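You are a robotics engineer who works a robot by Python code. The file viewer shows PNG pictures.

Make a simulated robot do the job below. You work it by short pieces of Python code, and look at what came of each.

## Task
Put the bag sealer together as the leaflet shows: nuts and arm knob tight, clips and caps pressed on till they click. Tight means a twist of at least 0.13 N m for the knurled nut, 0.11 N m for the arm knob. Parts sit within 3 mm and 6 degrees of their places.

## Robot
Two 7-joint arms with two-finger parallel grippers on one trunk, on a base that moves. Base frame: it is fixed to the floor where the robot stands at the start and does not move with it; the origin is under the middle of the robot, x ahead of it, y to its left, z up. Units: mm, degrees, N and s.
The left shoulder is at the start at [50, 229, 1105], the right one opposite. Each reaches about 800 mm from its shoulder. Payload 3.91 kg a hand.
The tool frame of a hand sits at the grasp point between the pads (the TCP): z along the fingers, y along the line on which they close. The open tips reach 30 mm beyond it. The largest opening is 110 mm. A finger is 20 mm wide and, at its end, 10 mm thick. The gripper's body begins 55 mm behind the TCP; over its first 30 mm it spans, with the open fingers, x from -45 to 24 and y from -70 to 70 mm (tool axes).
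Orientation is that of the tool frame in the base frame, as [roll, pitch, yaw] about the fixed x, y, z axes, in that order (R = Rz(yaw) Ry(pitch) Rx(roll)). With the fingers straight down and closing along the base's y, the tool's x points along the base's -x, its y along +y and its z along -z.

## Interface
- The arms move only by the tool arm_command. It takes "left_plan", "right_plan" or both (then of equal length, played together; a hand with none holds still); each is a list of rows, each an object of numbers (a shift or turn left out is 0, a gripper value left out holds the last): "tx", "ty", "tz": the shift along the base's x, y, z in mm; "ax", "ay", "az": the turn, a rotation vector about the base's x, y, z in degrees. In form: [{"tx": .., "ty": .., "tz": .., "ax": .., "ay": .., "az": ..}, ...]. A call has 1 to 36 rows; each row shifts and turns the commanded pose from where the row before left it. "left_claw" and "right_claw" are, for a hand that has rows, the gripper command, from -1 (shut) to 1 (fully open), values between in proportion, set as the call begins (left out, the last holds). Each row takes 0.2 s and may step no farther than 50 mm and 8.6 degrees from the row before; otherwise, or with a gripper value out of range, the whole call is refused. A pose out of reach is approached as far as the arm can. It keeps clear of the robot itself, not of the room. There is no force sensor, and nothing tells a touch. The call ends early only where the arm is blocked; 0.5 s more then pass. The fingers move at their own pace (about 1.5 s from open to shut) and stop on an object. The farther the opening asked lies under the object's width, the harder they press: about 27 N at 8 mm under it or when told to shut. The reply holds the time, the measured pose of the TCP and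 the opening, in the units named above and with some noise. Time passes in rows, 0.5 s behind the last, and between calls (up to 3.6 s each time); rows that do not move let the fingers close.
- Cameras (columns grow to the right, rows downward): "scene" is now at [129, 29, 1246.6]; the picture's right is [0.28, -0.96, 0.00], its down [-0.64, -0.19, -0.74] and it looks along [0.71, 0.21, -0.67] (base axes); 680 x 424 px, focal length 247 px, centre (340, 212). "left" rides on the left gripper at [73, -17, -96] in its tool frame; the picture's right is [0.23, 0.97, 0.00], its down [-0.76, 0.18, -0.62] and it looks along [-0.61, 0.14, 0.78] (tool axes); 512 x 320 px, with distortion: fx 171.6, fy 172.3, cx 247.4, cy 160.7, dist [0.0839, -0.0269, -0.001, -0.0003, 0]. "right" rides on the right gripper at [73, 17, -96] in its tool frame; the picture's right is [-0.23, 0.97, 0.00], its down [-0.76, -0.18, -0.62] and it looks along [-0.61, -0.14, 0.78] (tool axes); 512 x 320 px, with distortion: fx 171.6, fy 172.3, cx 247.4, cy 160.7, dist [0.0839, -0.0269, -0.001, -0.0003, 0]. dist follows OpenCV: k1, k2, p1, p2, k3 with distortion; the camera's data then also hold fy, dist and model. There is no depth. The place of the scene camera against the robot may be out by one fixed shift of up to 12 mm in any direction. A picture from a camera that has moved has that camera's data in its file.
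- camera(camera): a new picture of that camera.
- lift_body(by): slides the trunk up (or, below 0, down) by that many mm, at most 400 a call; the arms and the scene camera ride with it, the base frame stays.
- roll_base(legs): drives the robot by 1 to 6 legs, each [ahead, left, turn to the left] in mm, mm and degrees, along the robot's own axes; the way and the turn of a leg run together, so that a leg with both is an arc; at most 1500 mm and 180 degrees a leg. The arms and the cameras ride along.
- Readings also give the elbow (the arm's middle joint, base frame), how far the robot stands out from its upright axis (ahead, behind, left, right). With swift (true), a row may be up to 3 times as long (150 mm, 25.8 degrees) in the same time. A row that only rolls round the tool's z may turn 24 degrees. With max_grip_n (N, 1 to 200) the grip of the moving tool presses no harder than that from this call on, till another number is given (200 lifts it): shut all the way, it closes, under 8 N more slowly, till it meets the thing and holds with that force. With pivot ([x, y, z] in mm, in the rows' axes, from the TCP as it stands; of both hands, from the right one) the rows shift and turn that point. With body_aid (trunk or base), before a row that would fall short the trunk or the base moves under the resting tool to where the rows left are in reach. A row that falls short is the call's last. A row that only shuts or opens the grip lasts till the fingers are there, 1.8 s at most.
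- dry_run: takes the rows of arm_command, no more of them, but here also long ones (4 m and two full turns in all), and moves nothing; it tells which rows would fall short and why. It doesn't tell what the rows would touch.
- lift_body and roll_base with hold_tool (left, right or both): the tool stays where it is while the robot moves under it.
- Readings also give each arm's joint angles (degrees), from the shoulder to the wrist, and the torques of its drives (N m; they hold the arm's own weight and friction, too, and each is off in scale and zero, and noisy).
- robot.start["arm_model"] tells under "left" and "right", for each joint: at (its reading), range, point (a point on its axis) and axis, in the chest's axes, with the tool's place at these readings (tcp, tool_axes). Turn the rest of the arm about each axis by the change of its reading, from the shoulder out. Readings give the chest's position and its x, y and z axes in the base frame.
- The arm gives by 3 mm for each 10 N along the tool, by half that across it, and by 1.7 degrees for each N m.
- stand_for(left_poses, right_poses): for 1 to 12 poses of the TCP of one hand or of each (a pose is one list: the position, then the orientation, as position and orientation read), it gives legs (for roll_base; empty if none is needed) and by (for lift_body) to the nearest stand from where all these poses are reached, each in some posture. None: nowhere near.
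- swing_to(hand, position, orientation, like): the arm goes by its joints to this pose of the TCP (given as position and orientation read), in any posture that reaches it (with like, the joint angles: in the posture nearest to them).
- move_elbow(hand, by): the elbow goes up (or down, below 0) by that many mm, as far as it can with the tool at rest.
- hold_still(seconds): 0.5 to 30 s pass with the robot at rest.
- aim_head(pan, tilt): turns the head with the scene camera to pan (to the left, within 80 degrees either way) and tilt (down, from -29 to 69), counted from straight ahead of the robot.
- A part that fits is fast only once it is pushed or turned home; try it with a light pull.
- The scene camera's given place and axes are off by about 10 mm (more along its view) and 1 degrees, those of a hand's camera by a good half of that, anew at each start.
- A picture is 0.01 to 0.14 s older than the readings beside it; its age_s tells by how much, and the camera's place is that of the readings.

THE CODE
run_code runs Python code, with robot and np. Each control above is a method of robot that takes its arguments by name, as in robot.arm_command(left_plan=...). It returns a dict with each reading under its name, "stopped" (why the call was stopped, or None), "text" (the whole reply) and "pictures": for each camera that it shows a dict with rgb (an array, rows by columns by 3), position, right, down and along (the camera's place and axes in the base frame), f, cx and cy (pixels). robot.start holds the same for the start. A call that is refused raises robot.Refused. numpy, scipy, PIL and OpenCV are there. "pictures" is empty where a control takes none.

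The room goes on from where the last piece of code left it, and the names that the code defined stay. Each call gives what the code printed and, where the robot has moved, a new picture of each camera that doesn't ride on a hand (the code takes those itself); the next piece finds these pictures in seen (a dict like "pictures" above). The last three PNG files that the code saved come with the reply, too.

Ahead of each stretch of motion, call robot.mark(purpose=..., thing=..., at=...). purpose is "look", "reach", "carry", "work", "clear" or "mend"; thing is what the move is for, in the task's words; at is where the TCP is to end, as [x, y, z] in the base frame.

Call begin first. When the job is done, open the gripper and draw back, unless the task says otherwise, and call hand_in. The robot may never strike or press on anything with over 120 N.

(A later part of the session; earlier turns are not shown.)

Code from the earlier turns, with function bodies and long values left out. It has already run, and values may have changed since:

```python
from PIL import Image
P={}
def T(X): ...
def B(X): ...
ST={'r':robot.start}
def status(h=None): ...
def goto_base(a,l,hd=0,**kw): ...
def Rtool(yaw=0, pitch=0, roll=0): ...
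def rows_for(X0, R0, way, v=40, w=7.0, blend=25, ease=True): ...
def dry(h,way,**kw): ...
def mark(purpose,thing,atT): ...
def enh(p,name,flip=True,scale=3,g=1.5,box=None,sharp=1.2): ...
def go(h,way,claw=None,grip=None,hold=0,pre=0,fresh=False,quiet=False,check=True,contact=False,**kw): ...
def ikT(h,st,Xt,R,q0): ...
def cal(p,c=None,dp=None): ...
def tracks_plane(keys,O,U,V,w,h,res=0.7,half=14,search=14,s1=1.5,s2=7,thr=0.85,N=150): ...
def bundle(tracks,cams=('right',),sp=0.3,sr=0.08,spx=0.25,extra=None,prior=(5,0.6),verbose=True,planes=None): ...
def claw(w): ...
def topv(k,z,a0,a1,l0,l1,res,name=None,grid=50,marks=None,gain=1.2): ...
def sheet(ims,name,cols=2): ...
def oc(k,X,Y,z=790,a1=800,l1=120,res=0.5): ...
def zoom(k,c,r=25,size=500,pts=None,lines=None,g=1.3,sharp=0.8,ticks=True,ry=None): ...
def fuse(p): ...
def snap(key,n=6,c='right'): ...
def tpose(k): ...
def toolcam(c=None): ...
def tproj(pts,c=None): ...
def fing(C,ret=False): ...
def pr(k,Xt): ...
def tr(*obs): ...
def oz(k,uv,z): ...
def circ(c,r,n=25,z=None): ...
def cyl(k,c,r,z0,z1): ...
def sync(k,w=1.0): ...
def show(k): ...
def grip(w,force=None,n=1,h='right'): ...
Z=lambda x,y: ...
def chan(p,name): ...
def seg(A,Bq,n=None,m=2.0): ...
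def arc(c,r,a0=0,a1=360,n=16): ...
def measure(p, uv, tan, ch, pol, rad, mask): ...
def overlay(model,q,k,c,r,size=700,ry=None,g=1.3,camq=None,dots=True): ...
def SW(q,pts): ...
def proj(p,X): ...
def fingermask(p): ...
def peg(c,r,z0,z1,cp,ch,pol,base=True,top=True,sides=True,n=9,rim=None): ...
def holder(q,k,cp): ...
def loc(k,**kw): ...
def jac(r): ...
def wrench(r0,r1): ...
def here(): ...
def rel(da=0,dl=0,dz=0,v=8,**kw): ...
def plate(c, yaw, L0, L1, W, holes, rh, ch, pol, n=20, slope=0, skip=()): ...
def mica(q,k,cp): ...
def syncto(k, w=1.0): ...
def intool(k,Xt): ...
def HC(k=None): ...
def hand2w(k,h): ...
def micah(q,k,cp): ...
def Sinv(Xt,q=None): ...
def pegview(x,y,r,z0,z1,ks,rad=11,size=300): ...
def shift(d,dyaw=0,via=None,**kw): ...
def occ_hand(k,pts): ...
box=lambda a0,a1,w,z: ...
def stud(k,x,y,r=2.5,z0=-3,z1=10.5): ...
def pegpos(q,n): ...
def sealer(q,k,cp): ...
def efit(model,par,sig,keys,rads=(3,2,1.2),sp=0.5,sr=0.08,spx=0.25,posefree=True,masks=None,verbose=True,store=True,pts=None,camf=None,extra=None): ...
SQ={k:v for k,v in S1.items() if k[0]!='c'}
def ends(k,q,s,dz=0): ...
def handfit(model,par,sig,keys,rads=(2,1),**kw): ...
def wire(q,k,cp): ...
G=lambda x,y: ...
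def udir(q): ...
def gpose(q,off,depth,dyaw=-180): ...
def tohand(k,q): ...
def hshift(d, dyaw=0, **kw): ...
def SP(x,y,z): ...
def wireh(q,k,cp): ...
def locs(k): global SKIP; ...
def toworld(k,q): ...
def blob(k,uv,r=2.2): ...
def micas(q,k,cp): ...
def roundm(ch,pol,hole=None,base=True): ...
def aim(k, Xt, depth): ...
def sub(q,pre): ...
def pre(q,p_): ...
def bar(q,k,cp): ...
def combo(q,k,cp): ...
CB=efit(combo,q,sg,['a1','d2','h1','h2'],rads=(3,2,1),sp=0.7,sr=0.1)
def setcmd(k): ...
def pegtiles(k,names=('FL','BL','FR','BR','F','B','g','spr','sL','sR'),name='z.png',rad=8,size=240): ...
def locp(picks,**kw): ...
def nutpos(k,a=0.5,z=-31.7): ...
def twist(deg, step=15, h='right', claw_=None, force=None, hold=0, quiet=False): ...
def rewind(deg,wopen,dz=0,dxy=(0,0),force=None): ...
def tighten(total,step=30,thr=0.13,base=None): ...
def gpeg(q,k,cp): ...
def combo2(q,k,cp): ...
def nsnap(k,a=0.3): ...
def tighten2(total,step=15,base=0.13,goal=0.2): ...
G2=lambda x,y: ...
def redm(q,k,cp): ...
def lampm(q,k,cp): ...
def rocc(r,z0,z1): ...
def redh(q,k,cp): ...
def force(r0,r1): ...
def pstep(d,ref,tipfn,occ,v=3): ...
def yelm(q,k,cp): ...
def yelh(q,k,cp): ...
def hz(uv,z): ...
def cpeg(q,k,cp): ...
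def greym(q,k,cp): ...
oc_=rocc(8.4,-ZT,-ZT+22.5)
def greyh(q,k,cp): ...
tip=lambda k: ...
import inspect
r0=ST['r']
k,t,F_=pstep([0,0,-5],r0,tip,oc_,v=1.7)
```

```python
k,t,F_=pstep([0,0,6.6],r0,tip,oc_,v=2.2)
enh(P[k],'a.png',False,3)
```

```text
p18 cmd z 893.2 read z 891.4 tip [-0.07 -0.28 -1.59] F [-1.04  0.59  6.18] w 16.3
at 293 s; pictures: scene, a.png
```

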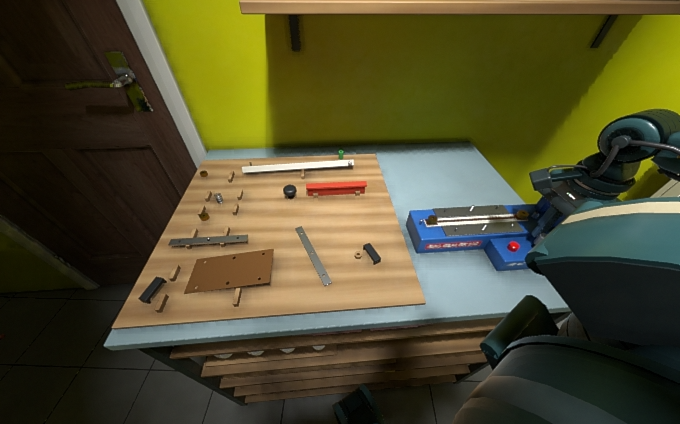

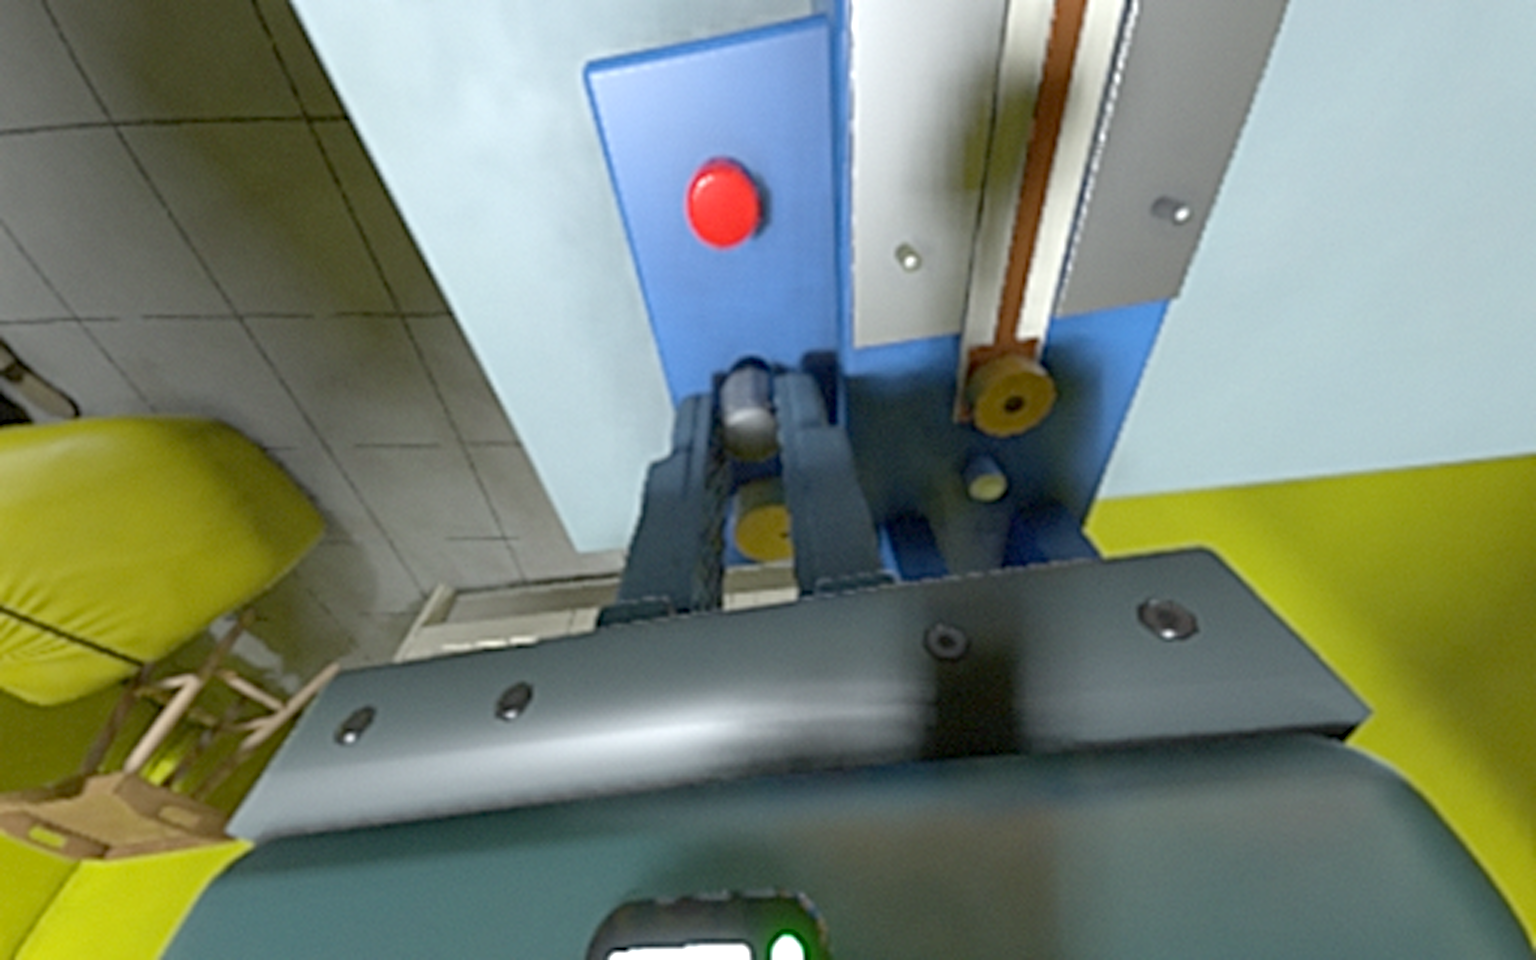

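```python
mark('clear','grey fuse cap',[516.5,-478.8,950])
shift([0,0,-1.6],claw=claw(30),hold=2,contact=True)
print(list(P.keys()))
import os; print(sorted(os.listdir('.')))
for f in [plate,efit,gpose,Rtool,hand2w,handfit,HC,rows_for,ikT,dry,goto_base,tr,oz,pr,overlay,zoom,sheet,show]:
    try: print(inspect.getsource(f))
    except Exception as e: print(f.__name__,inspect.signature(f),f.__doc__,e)
```

```text
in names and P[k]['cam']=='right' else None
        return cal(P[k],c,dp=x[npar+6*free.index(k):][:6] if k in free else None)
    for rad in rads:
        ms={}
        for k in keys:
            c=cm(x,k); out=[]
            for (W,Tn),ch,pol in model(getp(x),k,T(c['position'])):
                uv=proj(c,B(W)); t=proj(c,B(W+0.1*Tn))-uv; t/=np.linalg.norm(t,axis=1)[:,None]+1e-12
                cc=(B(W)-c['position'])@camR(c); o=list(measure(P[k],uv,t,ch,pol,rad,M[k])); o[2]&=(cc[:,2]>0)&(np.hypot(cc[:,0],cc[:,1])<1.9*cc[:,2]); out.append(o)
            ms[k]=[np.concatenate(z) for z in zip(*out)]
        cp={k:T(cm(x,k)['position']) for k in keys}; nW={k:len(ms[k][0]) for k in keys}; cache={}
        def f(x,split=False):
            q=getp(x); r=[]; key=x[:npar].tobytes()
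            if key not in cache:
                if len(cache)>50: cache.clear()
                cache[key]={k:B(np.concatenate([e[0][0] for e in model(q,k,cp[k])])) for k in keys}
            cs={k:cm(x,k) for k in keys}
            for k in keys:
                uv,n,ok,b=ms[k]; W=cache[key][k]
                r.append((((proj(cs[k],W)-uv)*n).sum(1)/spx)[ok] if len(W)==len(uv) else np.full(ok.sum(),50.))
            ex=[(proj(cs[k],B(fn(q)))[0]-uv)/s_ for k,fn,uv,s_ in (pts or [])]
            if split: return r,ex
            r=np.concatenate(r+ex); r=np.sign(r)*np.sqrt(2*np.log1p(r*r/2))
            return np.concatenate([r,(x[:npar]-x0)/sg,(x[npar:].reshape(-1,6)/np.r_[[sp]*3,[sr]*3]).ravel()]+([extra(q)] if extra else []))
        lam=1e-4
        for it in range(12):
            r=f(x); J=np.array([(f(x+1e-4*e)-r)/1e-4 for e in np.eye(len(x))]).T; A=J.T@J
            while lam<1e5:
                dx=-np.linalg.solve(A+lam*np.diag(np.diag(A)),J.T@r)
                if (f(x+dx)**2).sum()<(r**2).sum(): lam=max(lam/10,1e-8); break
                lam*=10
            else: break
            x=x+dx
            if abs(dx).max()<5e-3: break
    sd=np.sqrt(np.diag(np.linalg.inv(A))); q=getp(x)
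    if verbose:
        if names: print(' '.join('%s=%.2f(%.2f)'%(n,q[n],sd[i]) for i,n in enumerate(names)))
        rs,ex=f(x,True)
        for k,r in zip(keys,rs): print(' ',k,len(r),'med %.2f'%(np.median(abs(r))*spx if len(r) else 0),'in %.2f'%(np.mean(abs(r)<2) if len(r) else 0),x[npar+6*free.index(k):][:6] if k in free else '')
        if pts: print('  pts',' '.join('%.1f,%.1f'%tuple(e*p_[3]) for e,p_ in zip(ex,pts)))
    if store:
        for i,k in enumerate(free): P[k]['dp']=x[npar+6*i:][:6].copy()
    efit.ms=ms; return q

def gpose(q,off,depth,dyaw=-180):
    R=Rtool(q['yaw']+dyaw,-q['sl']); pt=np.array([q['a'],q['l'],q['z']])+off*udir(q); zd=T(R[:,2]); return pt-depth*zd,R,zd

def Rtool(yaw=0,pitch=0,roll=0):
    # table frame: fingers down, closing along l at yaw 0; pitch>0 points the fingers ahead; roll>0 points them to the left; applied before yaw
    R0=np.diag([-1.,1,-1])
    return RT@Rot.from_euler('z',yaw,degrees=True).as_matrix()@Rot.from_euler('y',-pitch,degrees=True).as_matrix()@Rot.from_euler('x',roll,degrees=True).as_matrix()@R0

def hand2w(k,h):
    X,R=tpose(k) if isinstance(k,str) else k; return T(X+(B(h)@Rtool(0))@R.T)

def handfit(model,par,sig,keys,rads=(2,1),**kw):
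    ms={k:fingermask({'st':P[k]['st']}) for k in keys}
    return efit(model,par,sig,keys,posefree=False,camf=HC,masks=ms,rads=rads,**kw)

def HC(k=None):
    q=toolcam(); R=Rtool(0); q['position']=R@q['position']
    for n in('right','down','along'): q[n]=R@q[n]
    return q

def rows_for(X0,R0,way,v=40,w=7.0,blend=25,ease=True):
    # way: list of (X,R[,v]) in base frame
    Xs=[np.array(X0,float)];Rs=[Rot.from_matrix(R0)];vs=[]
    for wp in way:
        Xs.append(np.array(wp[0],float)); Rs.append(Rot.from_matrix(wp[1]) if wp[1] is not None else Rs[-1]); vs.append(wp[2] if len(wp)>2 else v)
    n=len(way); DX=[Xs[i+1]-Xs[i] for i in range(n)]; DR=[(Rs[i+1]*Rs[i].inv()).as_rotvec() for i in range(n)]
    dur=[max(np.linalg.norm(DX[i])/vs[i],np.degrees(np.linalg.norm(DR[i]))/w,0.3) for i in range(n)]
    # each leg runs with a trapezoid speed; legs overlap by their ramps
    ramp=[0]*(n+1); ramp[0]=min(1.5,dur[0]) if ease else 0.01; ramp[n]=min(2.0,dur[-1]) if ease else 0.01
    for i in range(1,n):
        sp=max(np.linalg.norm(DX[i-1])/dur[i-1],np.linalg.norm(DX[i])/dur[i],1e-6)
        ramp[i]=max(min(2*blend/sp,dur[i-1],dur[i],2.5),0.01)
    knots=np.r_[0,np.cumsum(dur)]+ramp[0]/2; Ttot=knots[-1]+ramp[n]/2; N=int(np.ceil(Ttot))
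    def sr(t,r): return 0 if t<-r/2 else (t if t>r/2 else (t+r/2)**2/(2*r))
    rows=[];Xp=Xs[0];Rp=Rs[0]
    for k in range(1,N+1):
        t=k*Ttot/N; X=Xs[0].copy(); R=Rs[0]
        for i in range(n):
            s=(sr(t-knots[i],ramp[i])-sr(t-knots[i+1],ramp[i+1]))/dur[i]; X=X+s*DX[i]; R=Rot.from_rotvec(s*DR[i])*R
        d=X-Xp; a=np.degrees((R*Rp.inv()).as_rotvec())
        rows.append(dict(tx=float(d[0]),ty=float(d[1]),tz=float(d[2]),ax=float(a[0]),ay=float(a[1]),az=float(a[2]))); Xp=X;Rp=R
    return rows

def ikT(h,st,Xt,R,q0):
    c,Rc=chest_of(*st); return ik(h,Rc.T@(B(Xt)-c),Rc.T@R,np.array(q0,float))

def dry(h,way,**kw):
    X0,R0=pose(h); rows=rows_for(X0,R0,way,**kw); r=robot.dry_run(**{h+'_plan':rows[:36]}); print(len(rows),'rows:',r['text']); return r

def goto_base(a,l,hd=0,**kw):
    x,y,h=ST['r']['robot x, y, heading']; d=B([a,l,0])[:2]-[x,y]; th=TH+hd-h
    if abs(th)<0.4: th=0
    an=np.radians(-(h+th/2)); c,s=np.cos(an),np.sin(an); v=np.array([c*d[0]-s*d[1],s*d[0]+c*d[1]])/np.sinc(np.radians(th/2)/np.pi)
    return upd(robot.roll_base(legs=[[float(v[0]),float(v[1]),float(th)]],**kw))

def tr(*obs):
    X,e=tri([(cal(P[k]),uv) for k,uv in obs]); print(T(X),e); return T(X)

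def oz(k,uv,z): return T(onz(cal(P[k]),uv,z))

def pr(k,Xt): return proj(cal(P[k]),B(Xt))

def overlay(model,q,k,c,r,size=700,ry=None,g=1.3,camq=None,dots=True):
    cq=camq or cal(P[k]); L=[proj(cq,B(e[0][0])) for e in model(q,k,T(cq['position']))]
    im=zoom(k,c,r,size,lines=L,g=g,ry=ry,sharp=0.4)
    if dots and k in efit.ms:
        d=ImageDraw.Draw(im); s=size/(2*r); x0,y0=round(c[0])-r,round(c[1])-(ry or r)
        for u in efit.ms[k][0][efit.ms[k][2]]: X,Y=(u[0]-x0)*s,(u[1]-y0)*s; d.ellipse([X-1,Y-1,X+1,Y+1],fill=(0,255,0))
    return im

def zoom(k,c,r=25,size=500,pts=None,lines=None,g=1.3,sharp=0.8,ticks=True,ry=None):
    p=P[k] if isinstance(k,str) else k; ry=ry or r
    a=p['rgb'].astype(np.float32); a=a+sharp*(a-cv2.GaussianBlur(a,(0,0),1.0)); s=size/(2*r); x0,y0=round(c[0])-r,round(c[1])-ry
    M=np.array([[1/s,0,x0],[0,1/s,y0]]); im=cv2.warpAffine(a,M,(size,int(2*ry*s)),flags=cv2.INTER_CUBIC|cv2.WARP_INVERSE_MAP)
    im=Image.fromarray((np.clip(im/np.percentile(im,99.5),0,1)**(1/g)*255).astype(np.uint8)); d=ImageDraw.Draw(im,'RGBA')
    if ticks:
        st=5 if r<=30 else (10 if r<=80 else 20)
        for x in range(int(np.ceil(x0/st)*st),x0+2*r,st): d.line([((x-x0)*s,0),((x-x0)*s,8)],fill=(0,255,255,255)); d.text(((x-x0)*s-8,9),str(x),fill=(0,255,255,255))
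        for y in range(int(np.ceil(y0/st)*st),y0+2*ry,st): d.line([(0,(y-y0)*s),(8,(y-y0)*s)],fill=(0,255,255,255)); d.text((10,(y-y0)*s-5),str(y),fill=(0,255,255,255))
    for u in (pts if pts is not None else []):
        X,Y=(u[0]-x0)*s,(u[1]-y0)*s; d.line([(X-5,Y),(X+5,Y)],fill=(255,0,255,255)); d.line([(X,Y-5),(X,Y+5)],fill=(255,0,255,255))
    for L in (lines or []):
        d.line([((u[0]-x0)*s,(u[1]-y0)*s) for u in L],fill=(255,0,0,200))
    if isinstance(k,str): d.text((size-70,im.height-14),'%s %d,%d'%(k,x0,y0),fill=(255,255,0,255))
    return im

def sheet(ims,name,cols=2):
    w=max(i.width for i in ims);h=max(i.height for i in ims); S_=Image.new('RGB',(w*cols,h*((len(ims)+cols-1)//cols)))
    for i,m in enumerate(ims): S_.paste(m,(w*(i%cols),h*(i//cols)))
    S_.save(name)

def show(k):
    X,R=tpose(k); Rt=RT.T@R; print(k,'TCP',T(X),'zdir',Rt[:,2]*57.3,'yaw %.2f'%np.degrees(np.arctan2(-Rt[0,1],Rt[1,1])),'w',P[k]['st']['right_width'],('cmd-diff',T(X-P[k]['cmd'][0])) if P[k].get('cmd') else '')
at 294 s; pictures: scene
```

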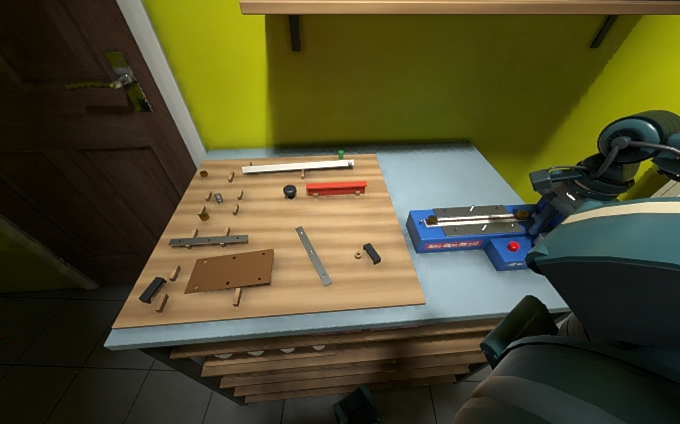

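```python
print(ST['r']['right_width'],here())
print(list(P.keys()))
print(sorted(os.listdir('.')))
```

```text
30.3 [ 516.5 -478.8  891.6]
['scene', 'left', 'right', 's1', 's2', 's3', 'L1', 'L2', 'L3', 'L4', 'L5', 'b1', 's4', 's5', 'a0', 'a1', 'a2', 'a3', 'a4', 'c1', 'c2', 'c3', 'c4', 'c5', 'c6', 'c7', 'c8', 'd1', 'd2', 'd3', 's6', 'd4', 'd5', 'd6', 'd7', 'd8', 'e1', 'e2', 'e3', 'e4', 's7', 'f1', 'f2', 'f3', 'f4', 'g1', 's8', 'g2', 's9', 'g3', 'h1', 'h2', 'h3', 'i1', 'i2', 'i3', 'i4', 'i5', 'i6', 'i7', 'i8', 'i9', 'i10', 'i11', 'i12', 'j1', 'j2', 'k1', 'k2', 'k3', 'k4', 'k5', 'k6', 'k7', 'k8', 'm1', 'm2', 'm3', 'm4', 'n1', 'n2', 'p1', 'p2', 'p3', 'p4', 'p5', 'p6', 'o1', 'o2', 'o3', 'o4', 'q1', 'q2', 'p7', 'p8', 'p9', 'p10', 'p11', 'p12', 'p13', 'r1', 'r2', 'r3', 't1', 't2', 'p14', 'p15', 'p16', 'p17', 'p18']
['.link', '.mark', '.new', '.shown', 'a.png', 'b.png', 'c.png', 'l.png', 'now.json', 'o.png', 'o2.png', 'pics', 'printed.txt', 'r.png', 'r2.png', 's.png', 's0.png', 'z.png', 'z2.png']
(model, par, sig, keys, rads=(3, 2, 1.2), sp=0.5, sr=0.08, spx=0.25, posefree=True, masks=None, verbose=True, store=True, pts=None, camf=None, extra=None)
at 294 s; pictures: none, as the robot has not moved
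```

```python
ims=[Image.fromarray(P[k]['rgb'].astype(np.uint8)).resize((640,400)) for k in ['L1','L2','L3','L4','L5','b1']]
sheet(ims,'a.png',3)
snap('s10',8,'scene')
enh(P['s10'],'b.png',False,6,box=(130,135,400,325))
```

```text
at 294 s; pictures: a.png, b.png
```

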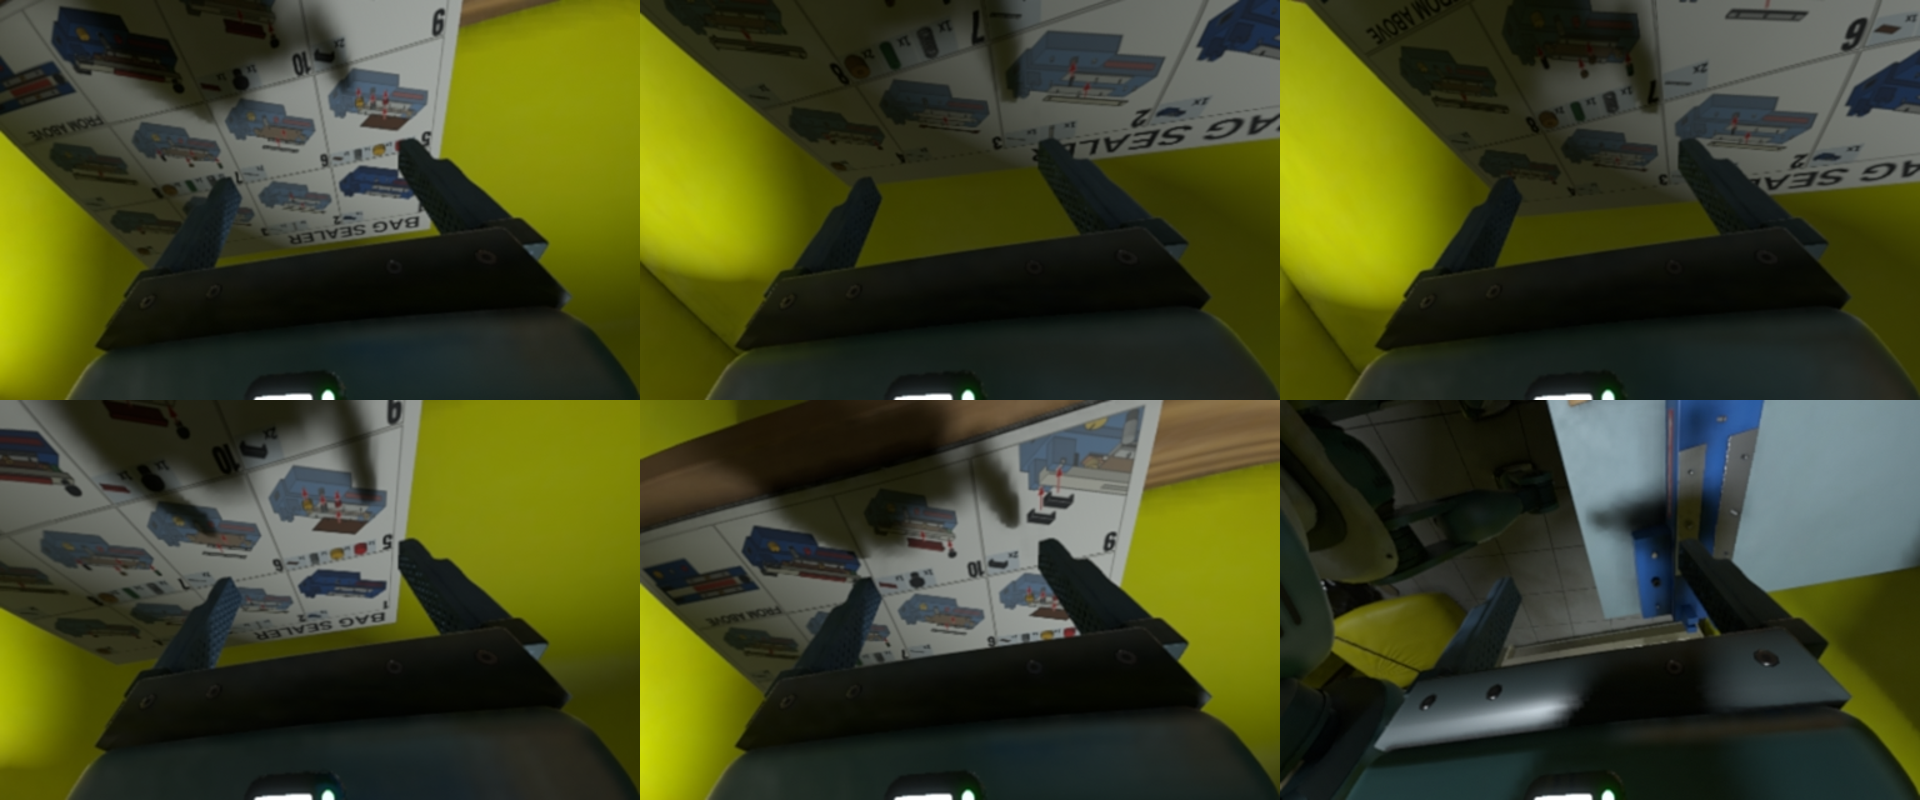

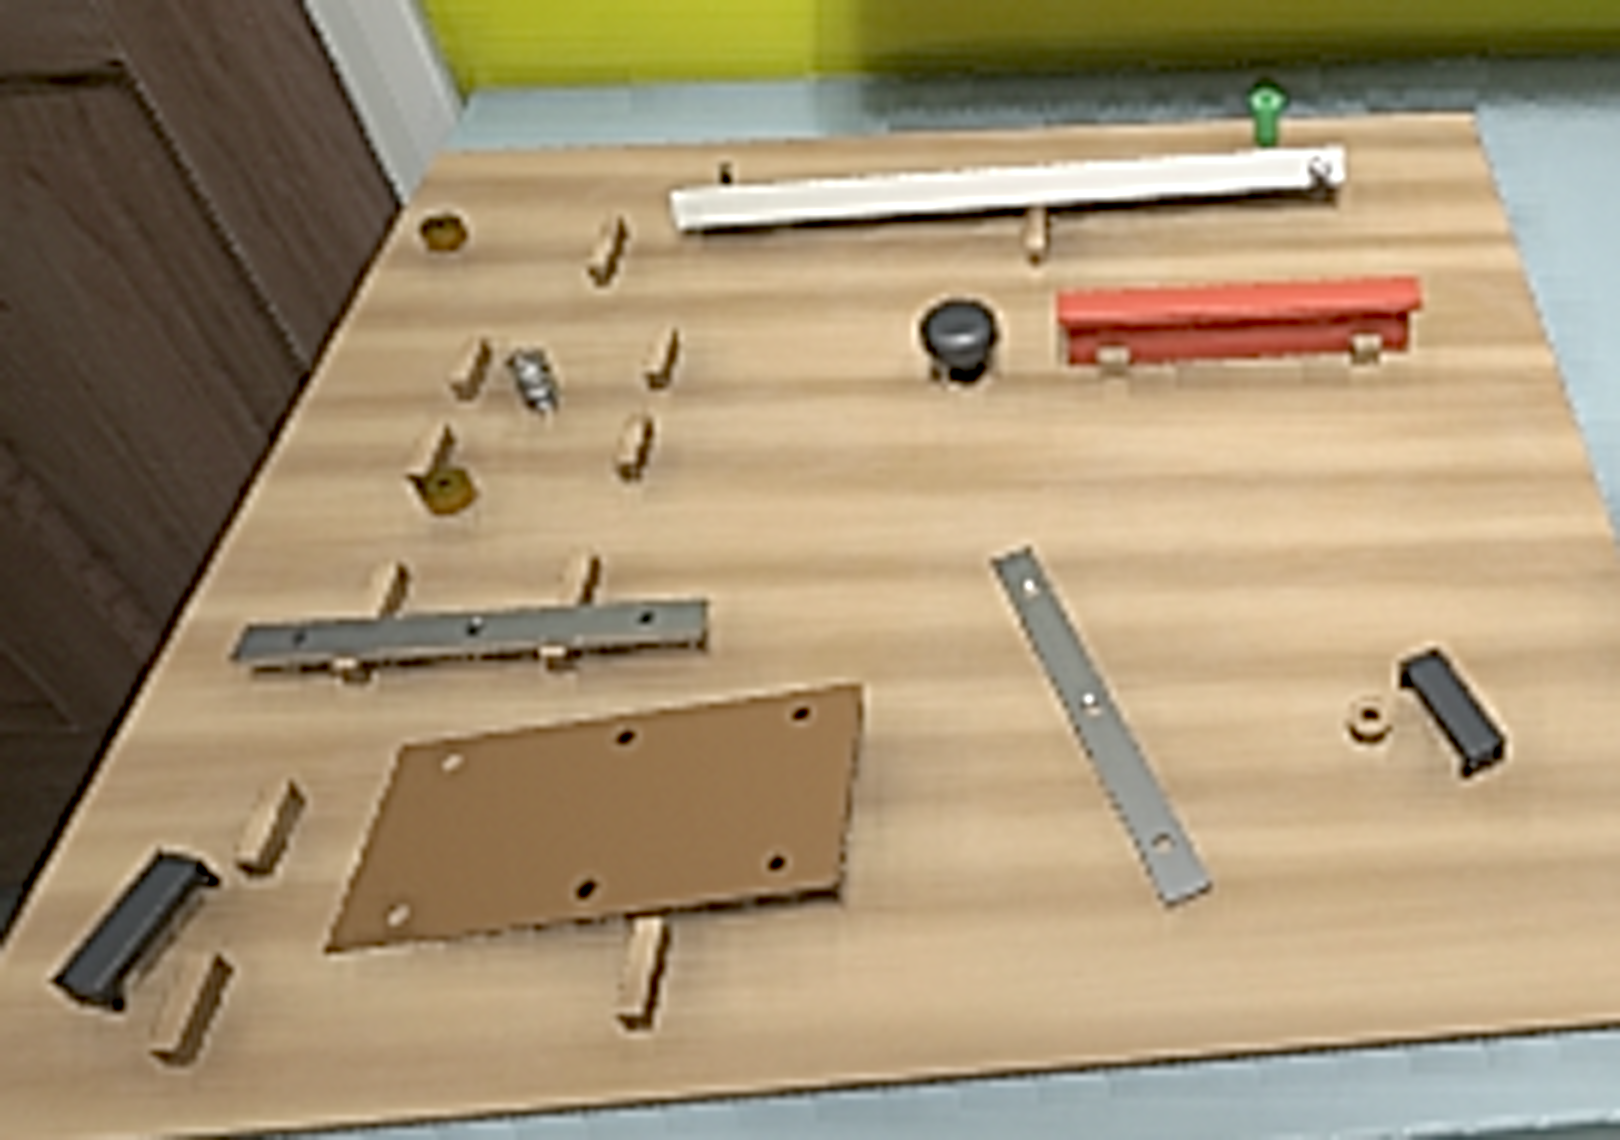

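```python
print(SQ); print(CB); print(T(np.array(ST['r']['left_position'])))
holes6=[(x,y) for x in(-60,0,60) for y in(-28,28)]
def sheetm(q,k,cp): return plate([q['a'],q['l'],q['z']],q['yaw'],-q['L'],q['L'],q['W'],holes6[:0],q['rh'],'gray',-1,n=24,slope=q['sl'])
SH=dict(a=519.7,l=127,z=819.5,yaw=90.3,sl=-7.3,L=82,W=80,rh=2.7)
for k in P:
    if 'st' in P[k]:
        try:
            uv=pr(k,[[519.7,127,819.5]])[0]; c=cal(P[k]); d=(B([519.7,127,819.5])-c['position'])@c['along']
            if d>0 and 0<uv[0]<P[k]['rgb'].shape[1] and 0<uv[1]<P[k]['rgb'].shape[0]: print(k,uv,'%.0f'%np.linalg.norm(B([519.7,127,819.5])-c['position']))
        except Exception as e: print(k,e)
```

```text
{'a': np.float64(586.7160261088222), 'l': np.float64(-383.2338236694148), 'z': np.float64(855.2863754585533), 'yaw': np.float64(0.613990853876815), 'yn': np.float64(82.88510203229798), 'yf': np.float64(-83.0080263487002), 'xFi': np.float64(-10.865463531507444), 'xBi': np.float64(11.23911080452255), 'xBo': np.float64(40.084576630237464), 'xFo': np.float64(-39.625414326086684), 'wb': np.float64(41.497963211077334), 'wf': np.float64(-42.95680936743835), 'wft': np.float64(-41.88613778831175), 'y1': np.float64(134.70402478350167), 'y1t': np.float64(133.0), 'zt': np.float64(-49.070983324238235), 'zc': np.float64(-13.223598879343184), 'xc': np.float64(-95.89751440481155), 'yc': np.float64(-15.706847668434014), 'sy': np.float64(100.0389727871202), 'sz': np.float64(9.76981551362459), 'px': np.float64(27.877521149698048), 'py': np.float64(59.76763607204036), 'pz': np.float64(8.978007510142346), 'fz': np.float64(16.43578330677048), 'gy': np.float64(123.82995937433009), 'gz': np.float64(9.047876464198128), 'ry': np.float64(-132.58859912377127), 'rz': np.float64(9.79974786612479)}
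{'b_a': np.float64(553.6679180609872), 'b_l': np.float64(-28.276457618449022), 'b_z': np.float64(809.291466778067), 'b_yaw': np.float64(22.931968539153452), 'b_L': np.float64(80.93178305841724), 'b_W': np.float64(17.039602807439508), 'b_rh': np.float64(2.4260440789342055), 'b_sl': 0, 'n_a': np.float64(672.4929782830768), 'n_l': np.float64(7.074364214313181), 'm_a': np.float64(669.9382374668731), 'm_l': np.float64(45.219526318047265), 'r': np.float64(9.468538417477172), 'z1': np.float64(817.8067489114353)}
[ 372.83  443.26 1119.1 ]
right [444.06  19.39] 566
s4 [430.74 310.8 ] 616
s5 [231.56 271.46] 540
a0 [327.88   0.05] 357
s6 [231.59 271.63] 540
s7 [230.11 269.07] 538
f1 [212.42 141.07] 244
f2 [165.37 187.57] 223
f3 [160.72 195.78] 216
f4 [160.59 195.97] 216
s8 [230.04 269.69] 538
s9 [231.14 270.83] 538
j1 [19.3  71.87] 217
k4 [365.21 258.24] 510
k6 [363.7 259.2] 510
s10 [230.47 269.53] 535
at 294 s; pictures: none, as the robot has not moved
```

```python
def sheetm(q,k,cp): return plate([q['a'],q['l'],q['z']],q['yaw'],-q['L'],q['L'],q['W'],holes6[:0],q['rh'],'gray',-1,n=24,slope=q['sl'])
def sheeth(q,k,cp): return plate([q['a'],q['l'],q['z']],q['yaw'],-q['L'],q['L'],q['W'],holes6,q['rh'],'gray',0,n=24,slope=q['sl'])
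ims=[overlay(sheeth,SH,k,pr(k,[[519.7,127,819.5]])[0],r,size=900,dots=False) for k,r in(('f1',90),('f2',100))]
sheet(ims,'a.png',2)
```

```text
at 294 s; pictures: a.png
```

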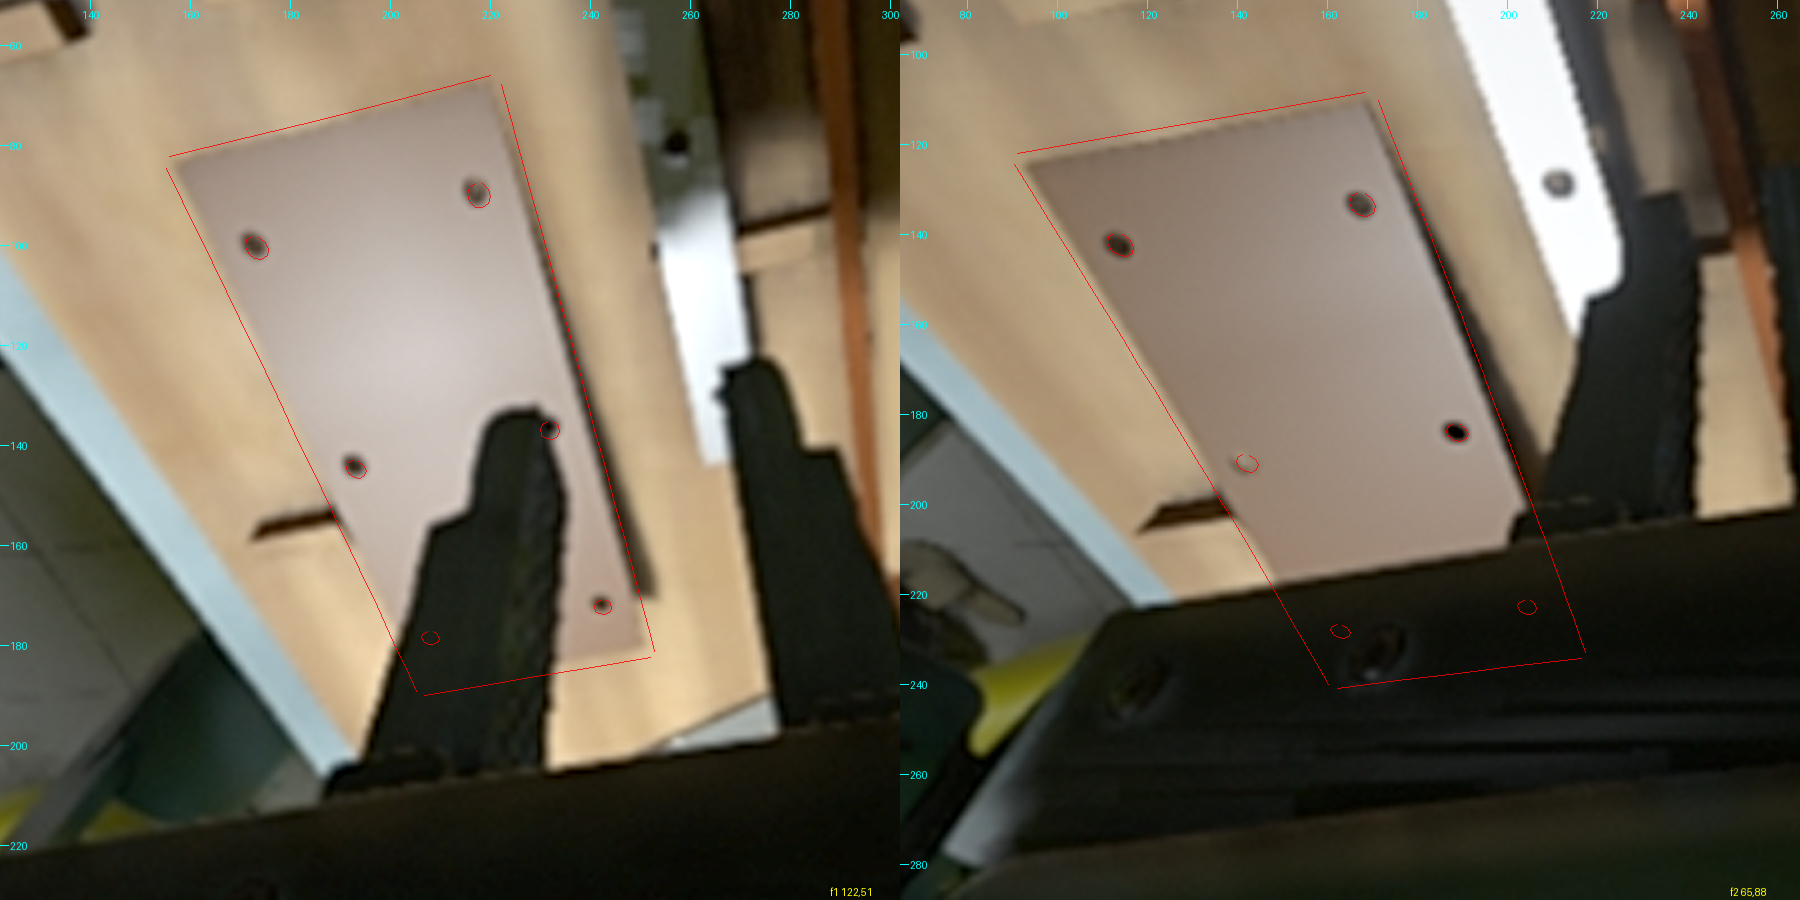

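```python
def sheetm(q,k,cp):
    ch,pol=P[k].get('sch',('yel',-1))
    E=plate([q['a'],q['l'],q['z']],q['yaw'],-q['L'],q['L'],q['W'],[],q['rh'],ch,pol,n=24,slope=q['sl'],skip=P[k].get('sskip',()))
    E+=plate([q['a'],q['l'],q['z']],q['yaw'],-q['L'],q['L'],q['W'],P[k].get('holes',holes6),q['rh'],'lum',1,n=24,slope=q['sl'],skip=(0,1,2,3))
    return E
SH.update(L=80,W=76)
P['f1']['sskip']=(0,);P['f2']['sskip']=(0,)
SH=efit(sheetm,SH,dict(a=3,l=3,z=3,yaw=2,sl=2,L=2,W=2,rh=.5),['f1','f2'],rads=(2.5,1.5,1))
ims=[overlay(sheetm,SH,k,pr(k,[[519.7,127,819.5]])[0],r,size=900) for k,r in(('f1',90),('f2',100))]
sheet(ims,'a.png',2)
Xg,Rg,zd=gpose(SH,3,26); print(Xg,zd)
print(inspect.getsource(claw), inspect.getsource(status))
```

```text
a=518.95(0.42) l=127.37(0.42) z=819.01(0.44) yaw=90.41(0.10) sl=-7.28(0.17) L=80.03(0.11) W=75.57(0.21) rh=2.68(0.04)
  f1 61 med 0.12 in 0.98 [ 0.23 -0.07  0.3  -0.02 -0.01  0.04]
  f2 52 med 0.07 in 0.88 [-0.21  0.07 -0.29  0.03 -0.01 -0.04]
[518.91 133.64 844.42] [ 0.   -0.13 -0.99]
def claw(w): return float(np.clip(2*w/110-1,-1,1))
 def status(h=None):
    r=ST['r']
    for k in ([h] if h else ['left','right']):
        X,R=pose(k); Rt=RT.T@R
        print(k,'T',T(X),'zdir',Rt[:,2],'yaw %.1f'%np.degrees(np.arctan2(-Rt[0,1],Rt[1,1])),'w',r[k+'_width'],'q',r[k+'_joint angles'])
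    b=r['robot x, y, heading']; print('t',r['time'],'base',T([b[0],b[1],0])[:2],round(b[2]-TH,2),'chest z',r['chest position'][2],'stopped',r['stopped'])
at 294 s; pictures: a.png
```

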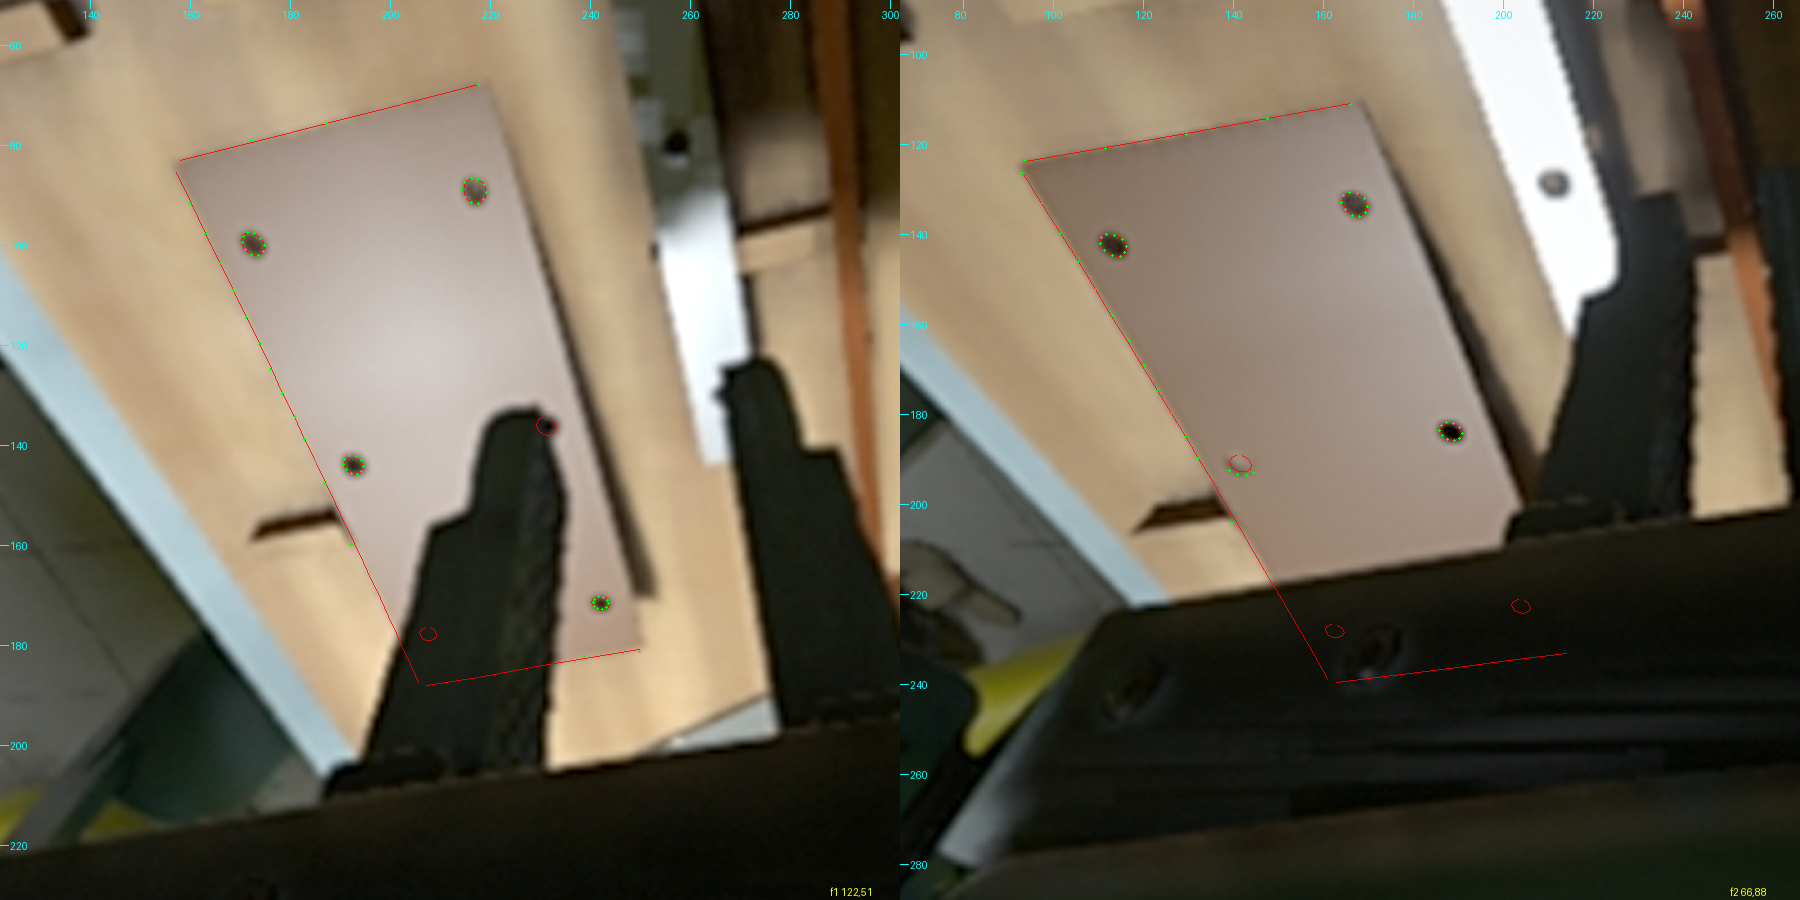

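```python
Xg,Rg,zd=gpose(SH,3,26.5)
mark('reach','brown sheet',Xg)
h0=here()
go('right',[(B(h0+[0,0,60]),None,30),(B([519,20,945]),Rg,45),(B(Xg-45*zd),Rg,35)],claw=claw(89),hold=1,blend=35)
snap('u1'); show('u1')
P['u1']['sskip']=()
S1=efit(sheetm,SH,dict(a=3,l=3,z=3,yaw=2,sl=2,W=1),['u1'],rads=(2.5,1.5,1),posefree=False)
sheet([overlay(sheetm,S1,'u1',(250,135),130,size=1300,ry=110)],'a.png',1)
```

```text
rows 20 err T [ 1.1   0.67 -0.45] rot [0.08 0.   0.19]
right T [519.96 140.07 889.1 ] zdir [ 0.   -0.13 -0.99] yaw -89.4 w 88.8 q [85.3, 12.6, -88.4, 83.1, -93.3, 97.1, 10.4]
t 298.0 base [108.11 -76.74] 30.7 chest z 1104.4 stopped None
u1 TCP [519.48 139.28 889.08] zdir [  0.08  -7.16 -56.85] yaw -89.39 w 88.8 ('cmd-diff', array([ 0.62, -0.13, -0.47]))
a=518.85(0.06) l=127.46(0.08) z=818.86(0.19) yaw=90.48(0.06) sl=-7.00(0.15) W=75.64(0.19)
  u1 80 med 0.16 in 0.88
at 298 s; pictures: scene, a.png
```

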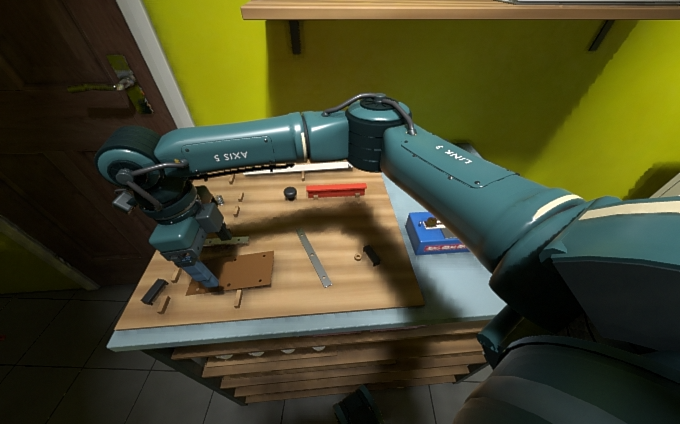

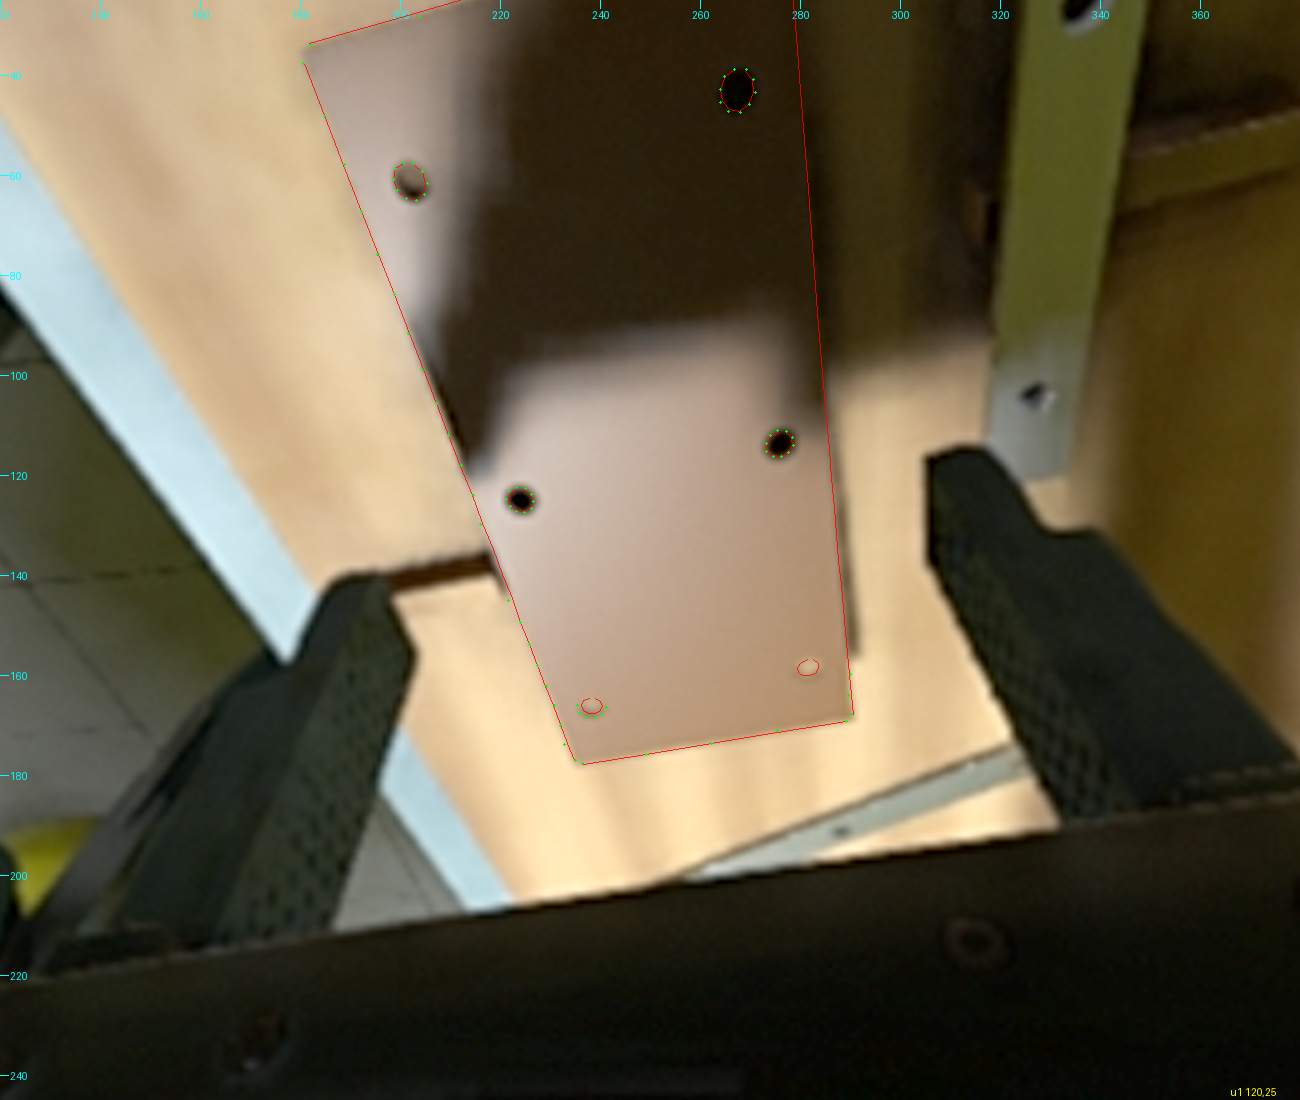

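```python
print(oz('u1',(210,136.5),808.4),oz('u1',(210,140.5),820.5))
SH.update({k:(S1[k]+SH[k])/2 for k in ('a','l','z','yaw','sl')})
Xg,Rg,zd=gpose(SH,3,26.0)
go('right',[(B(Xg+[-0.4,0,-0.3]),Rg,16)],hold=1)
snap('u2'); show('u2'); P['u2']['sskip']=(1,)
S2=efit(sheetm,SH,dict(a=3,l=3,z=3,yaw=2,sl=2),['u2'],rads=(2.5,1.5,1),posefree=False)
print(tohand('u2',S2))
sheet([overlay(sheetm,S2,'u2',(250,120),130,size=1300,ry=115)],'a.png',1)
```

```text
[466.31 108.92 808.4 ] [469.04 112.01 820.5 ]
rows 6 err T [1.23 0.92 1.24] rot [-0.06 -0.    0.16]
right T [519.68 134.54 845.3 ] zdir [ 0.   -0.13 -0.99] yaw -89.4 w 88.8 q [81.2, 13.4, -91.2, 83.4, -96.9, 92.9, 10.3]
t 299.3 base [108.11 -76.74] 30.7 chest z 1104.4 stopped None
u2 TCP [519.72 134.19 844.75] zdir [  0.09  -7.2  -56.85] yaw -89.35 w 88.8 ('cmd-diff', array([1.26, 0.57, 0.69]))
a=519.84(0.06) l=128.67(0.07) z=821.19(0.16) yaw=90.53(0.07) sl=-7.88(0.19)
  u2 58 med 0.33 in 0.71 
{'a': np.float64(2.509613605229999), 'l': np.float64(0.051904450502567305), 'z': np.float64(-24.067205065250665), 'yaw': np.float64(179.88108337068385), 'sl': np.float64(-0.6586017228475612), 'L': np.float64(80.0280023126667), 'W': np.float64(75.57237009147721), 'rh': np.float64(2.6759339897449443)}
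at 299 s; pictures: scene, a.png
```

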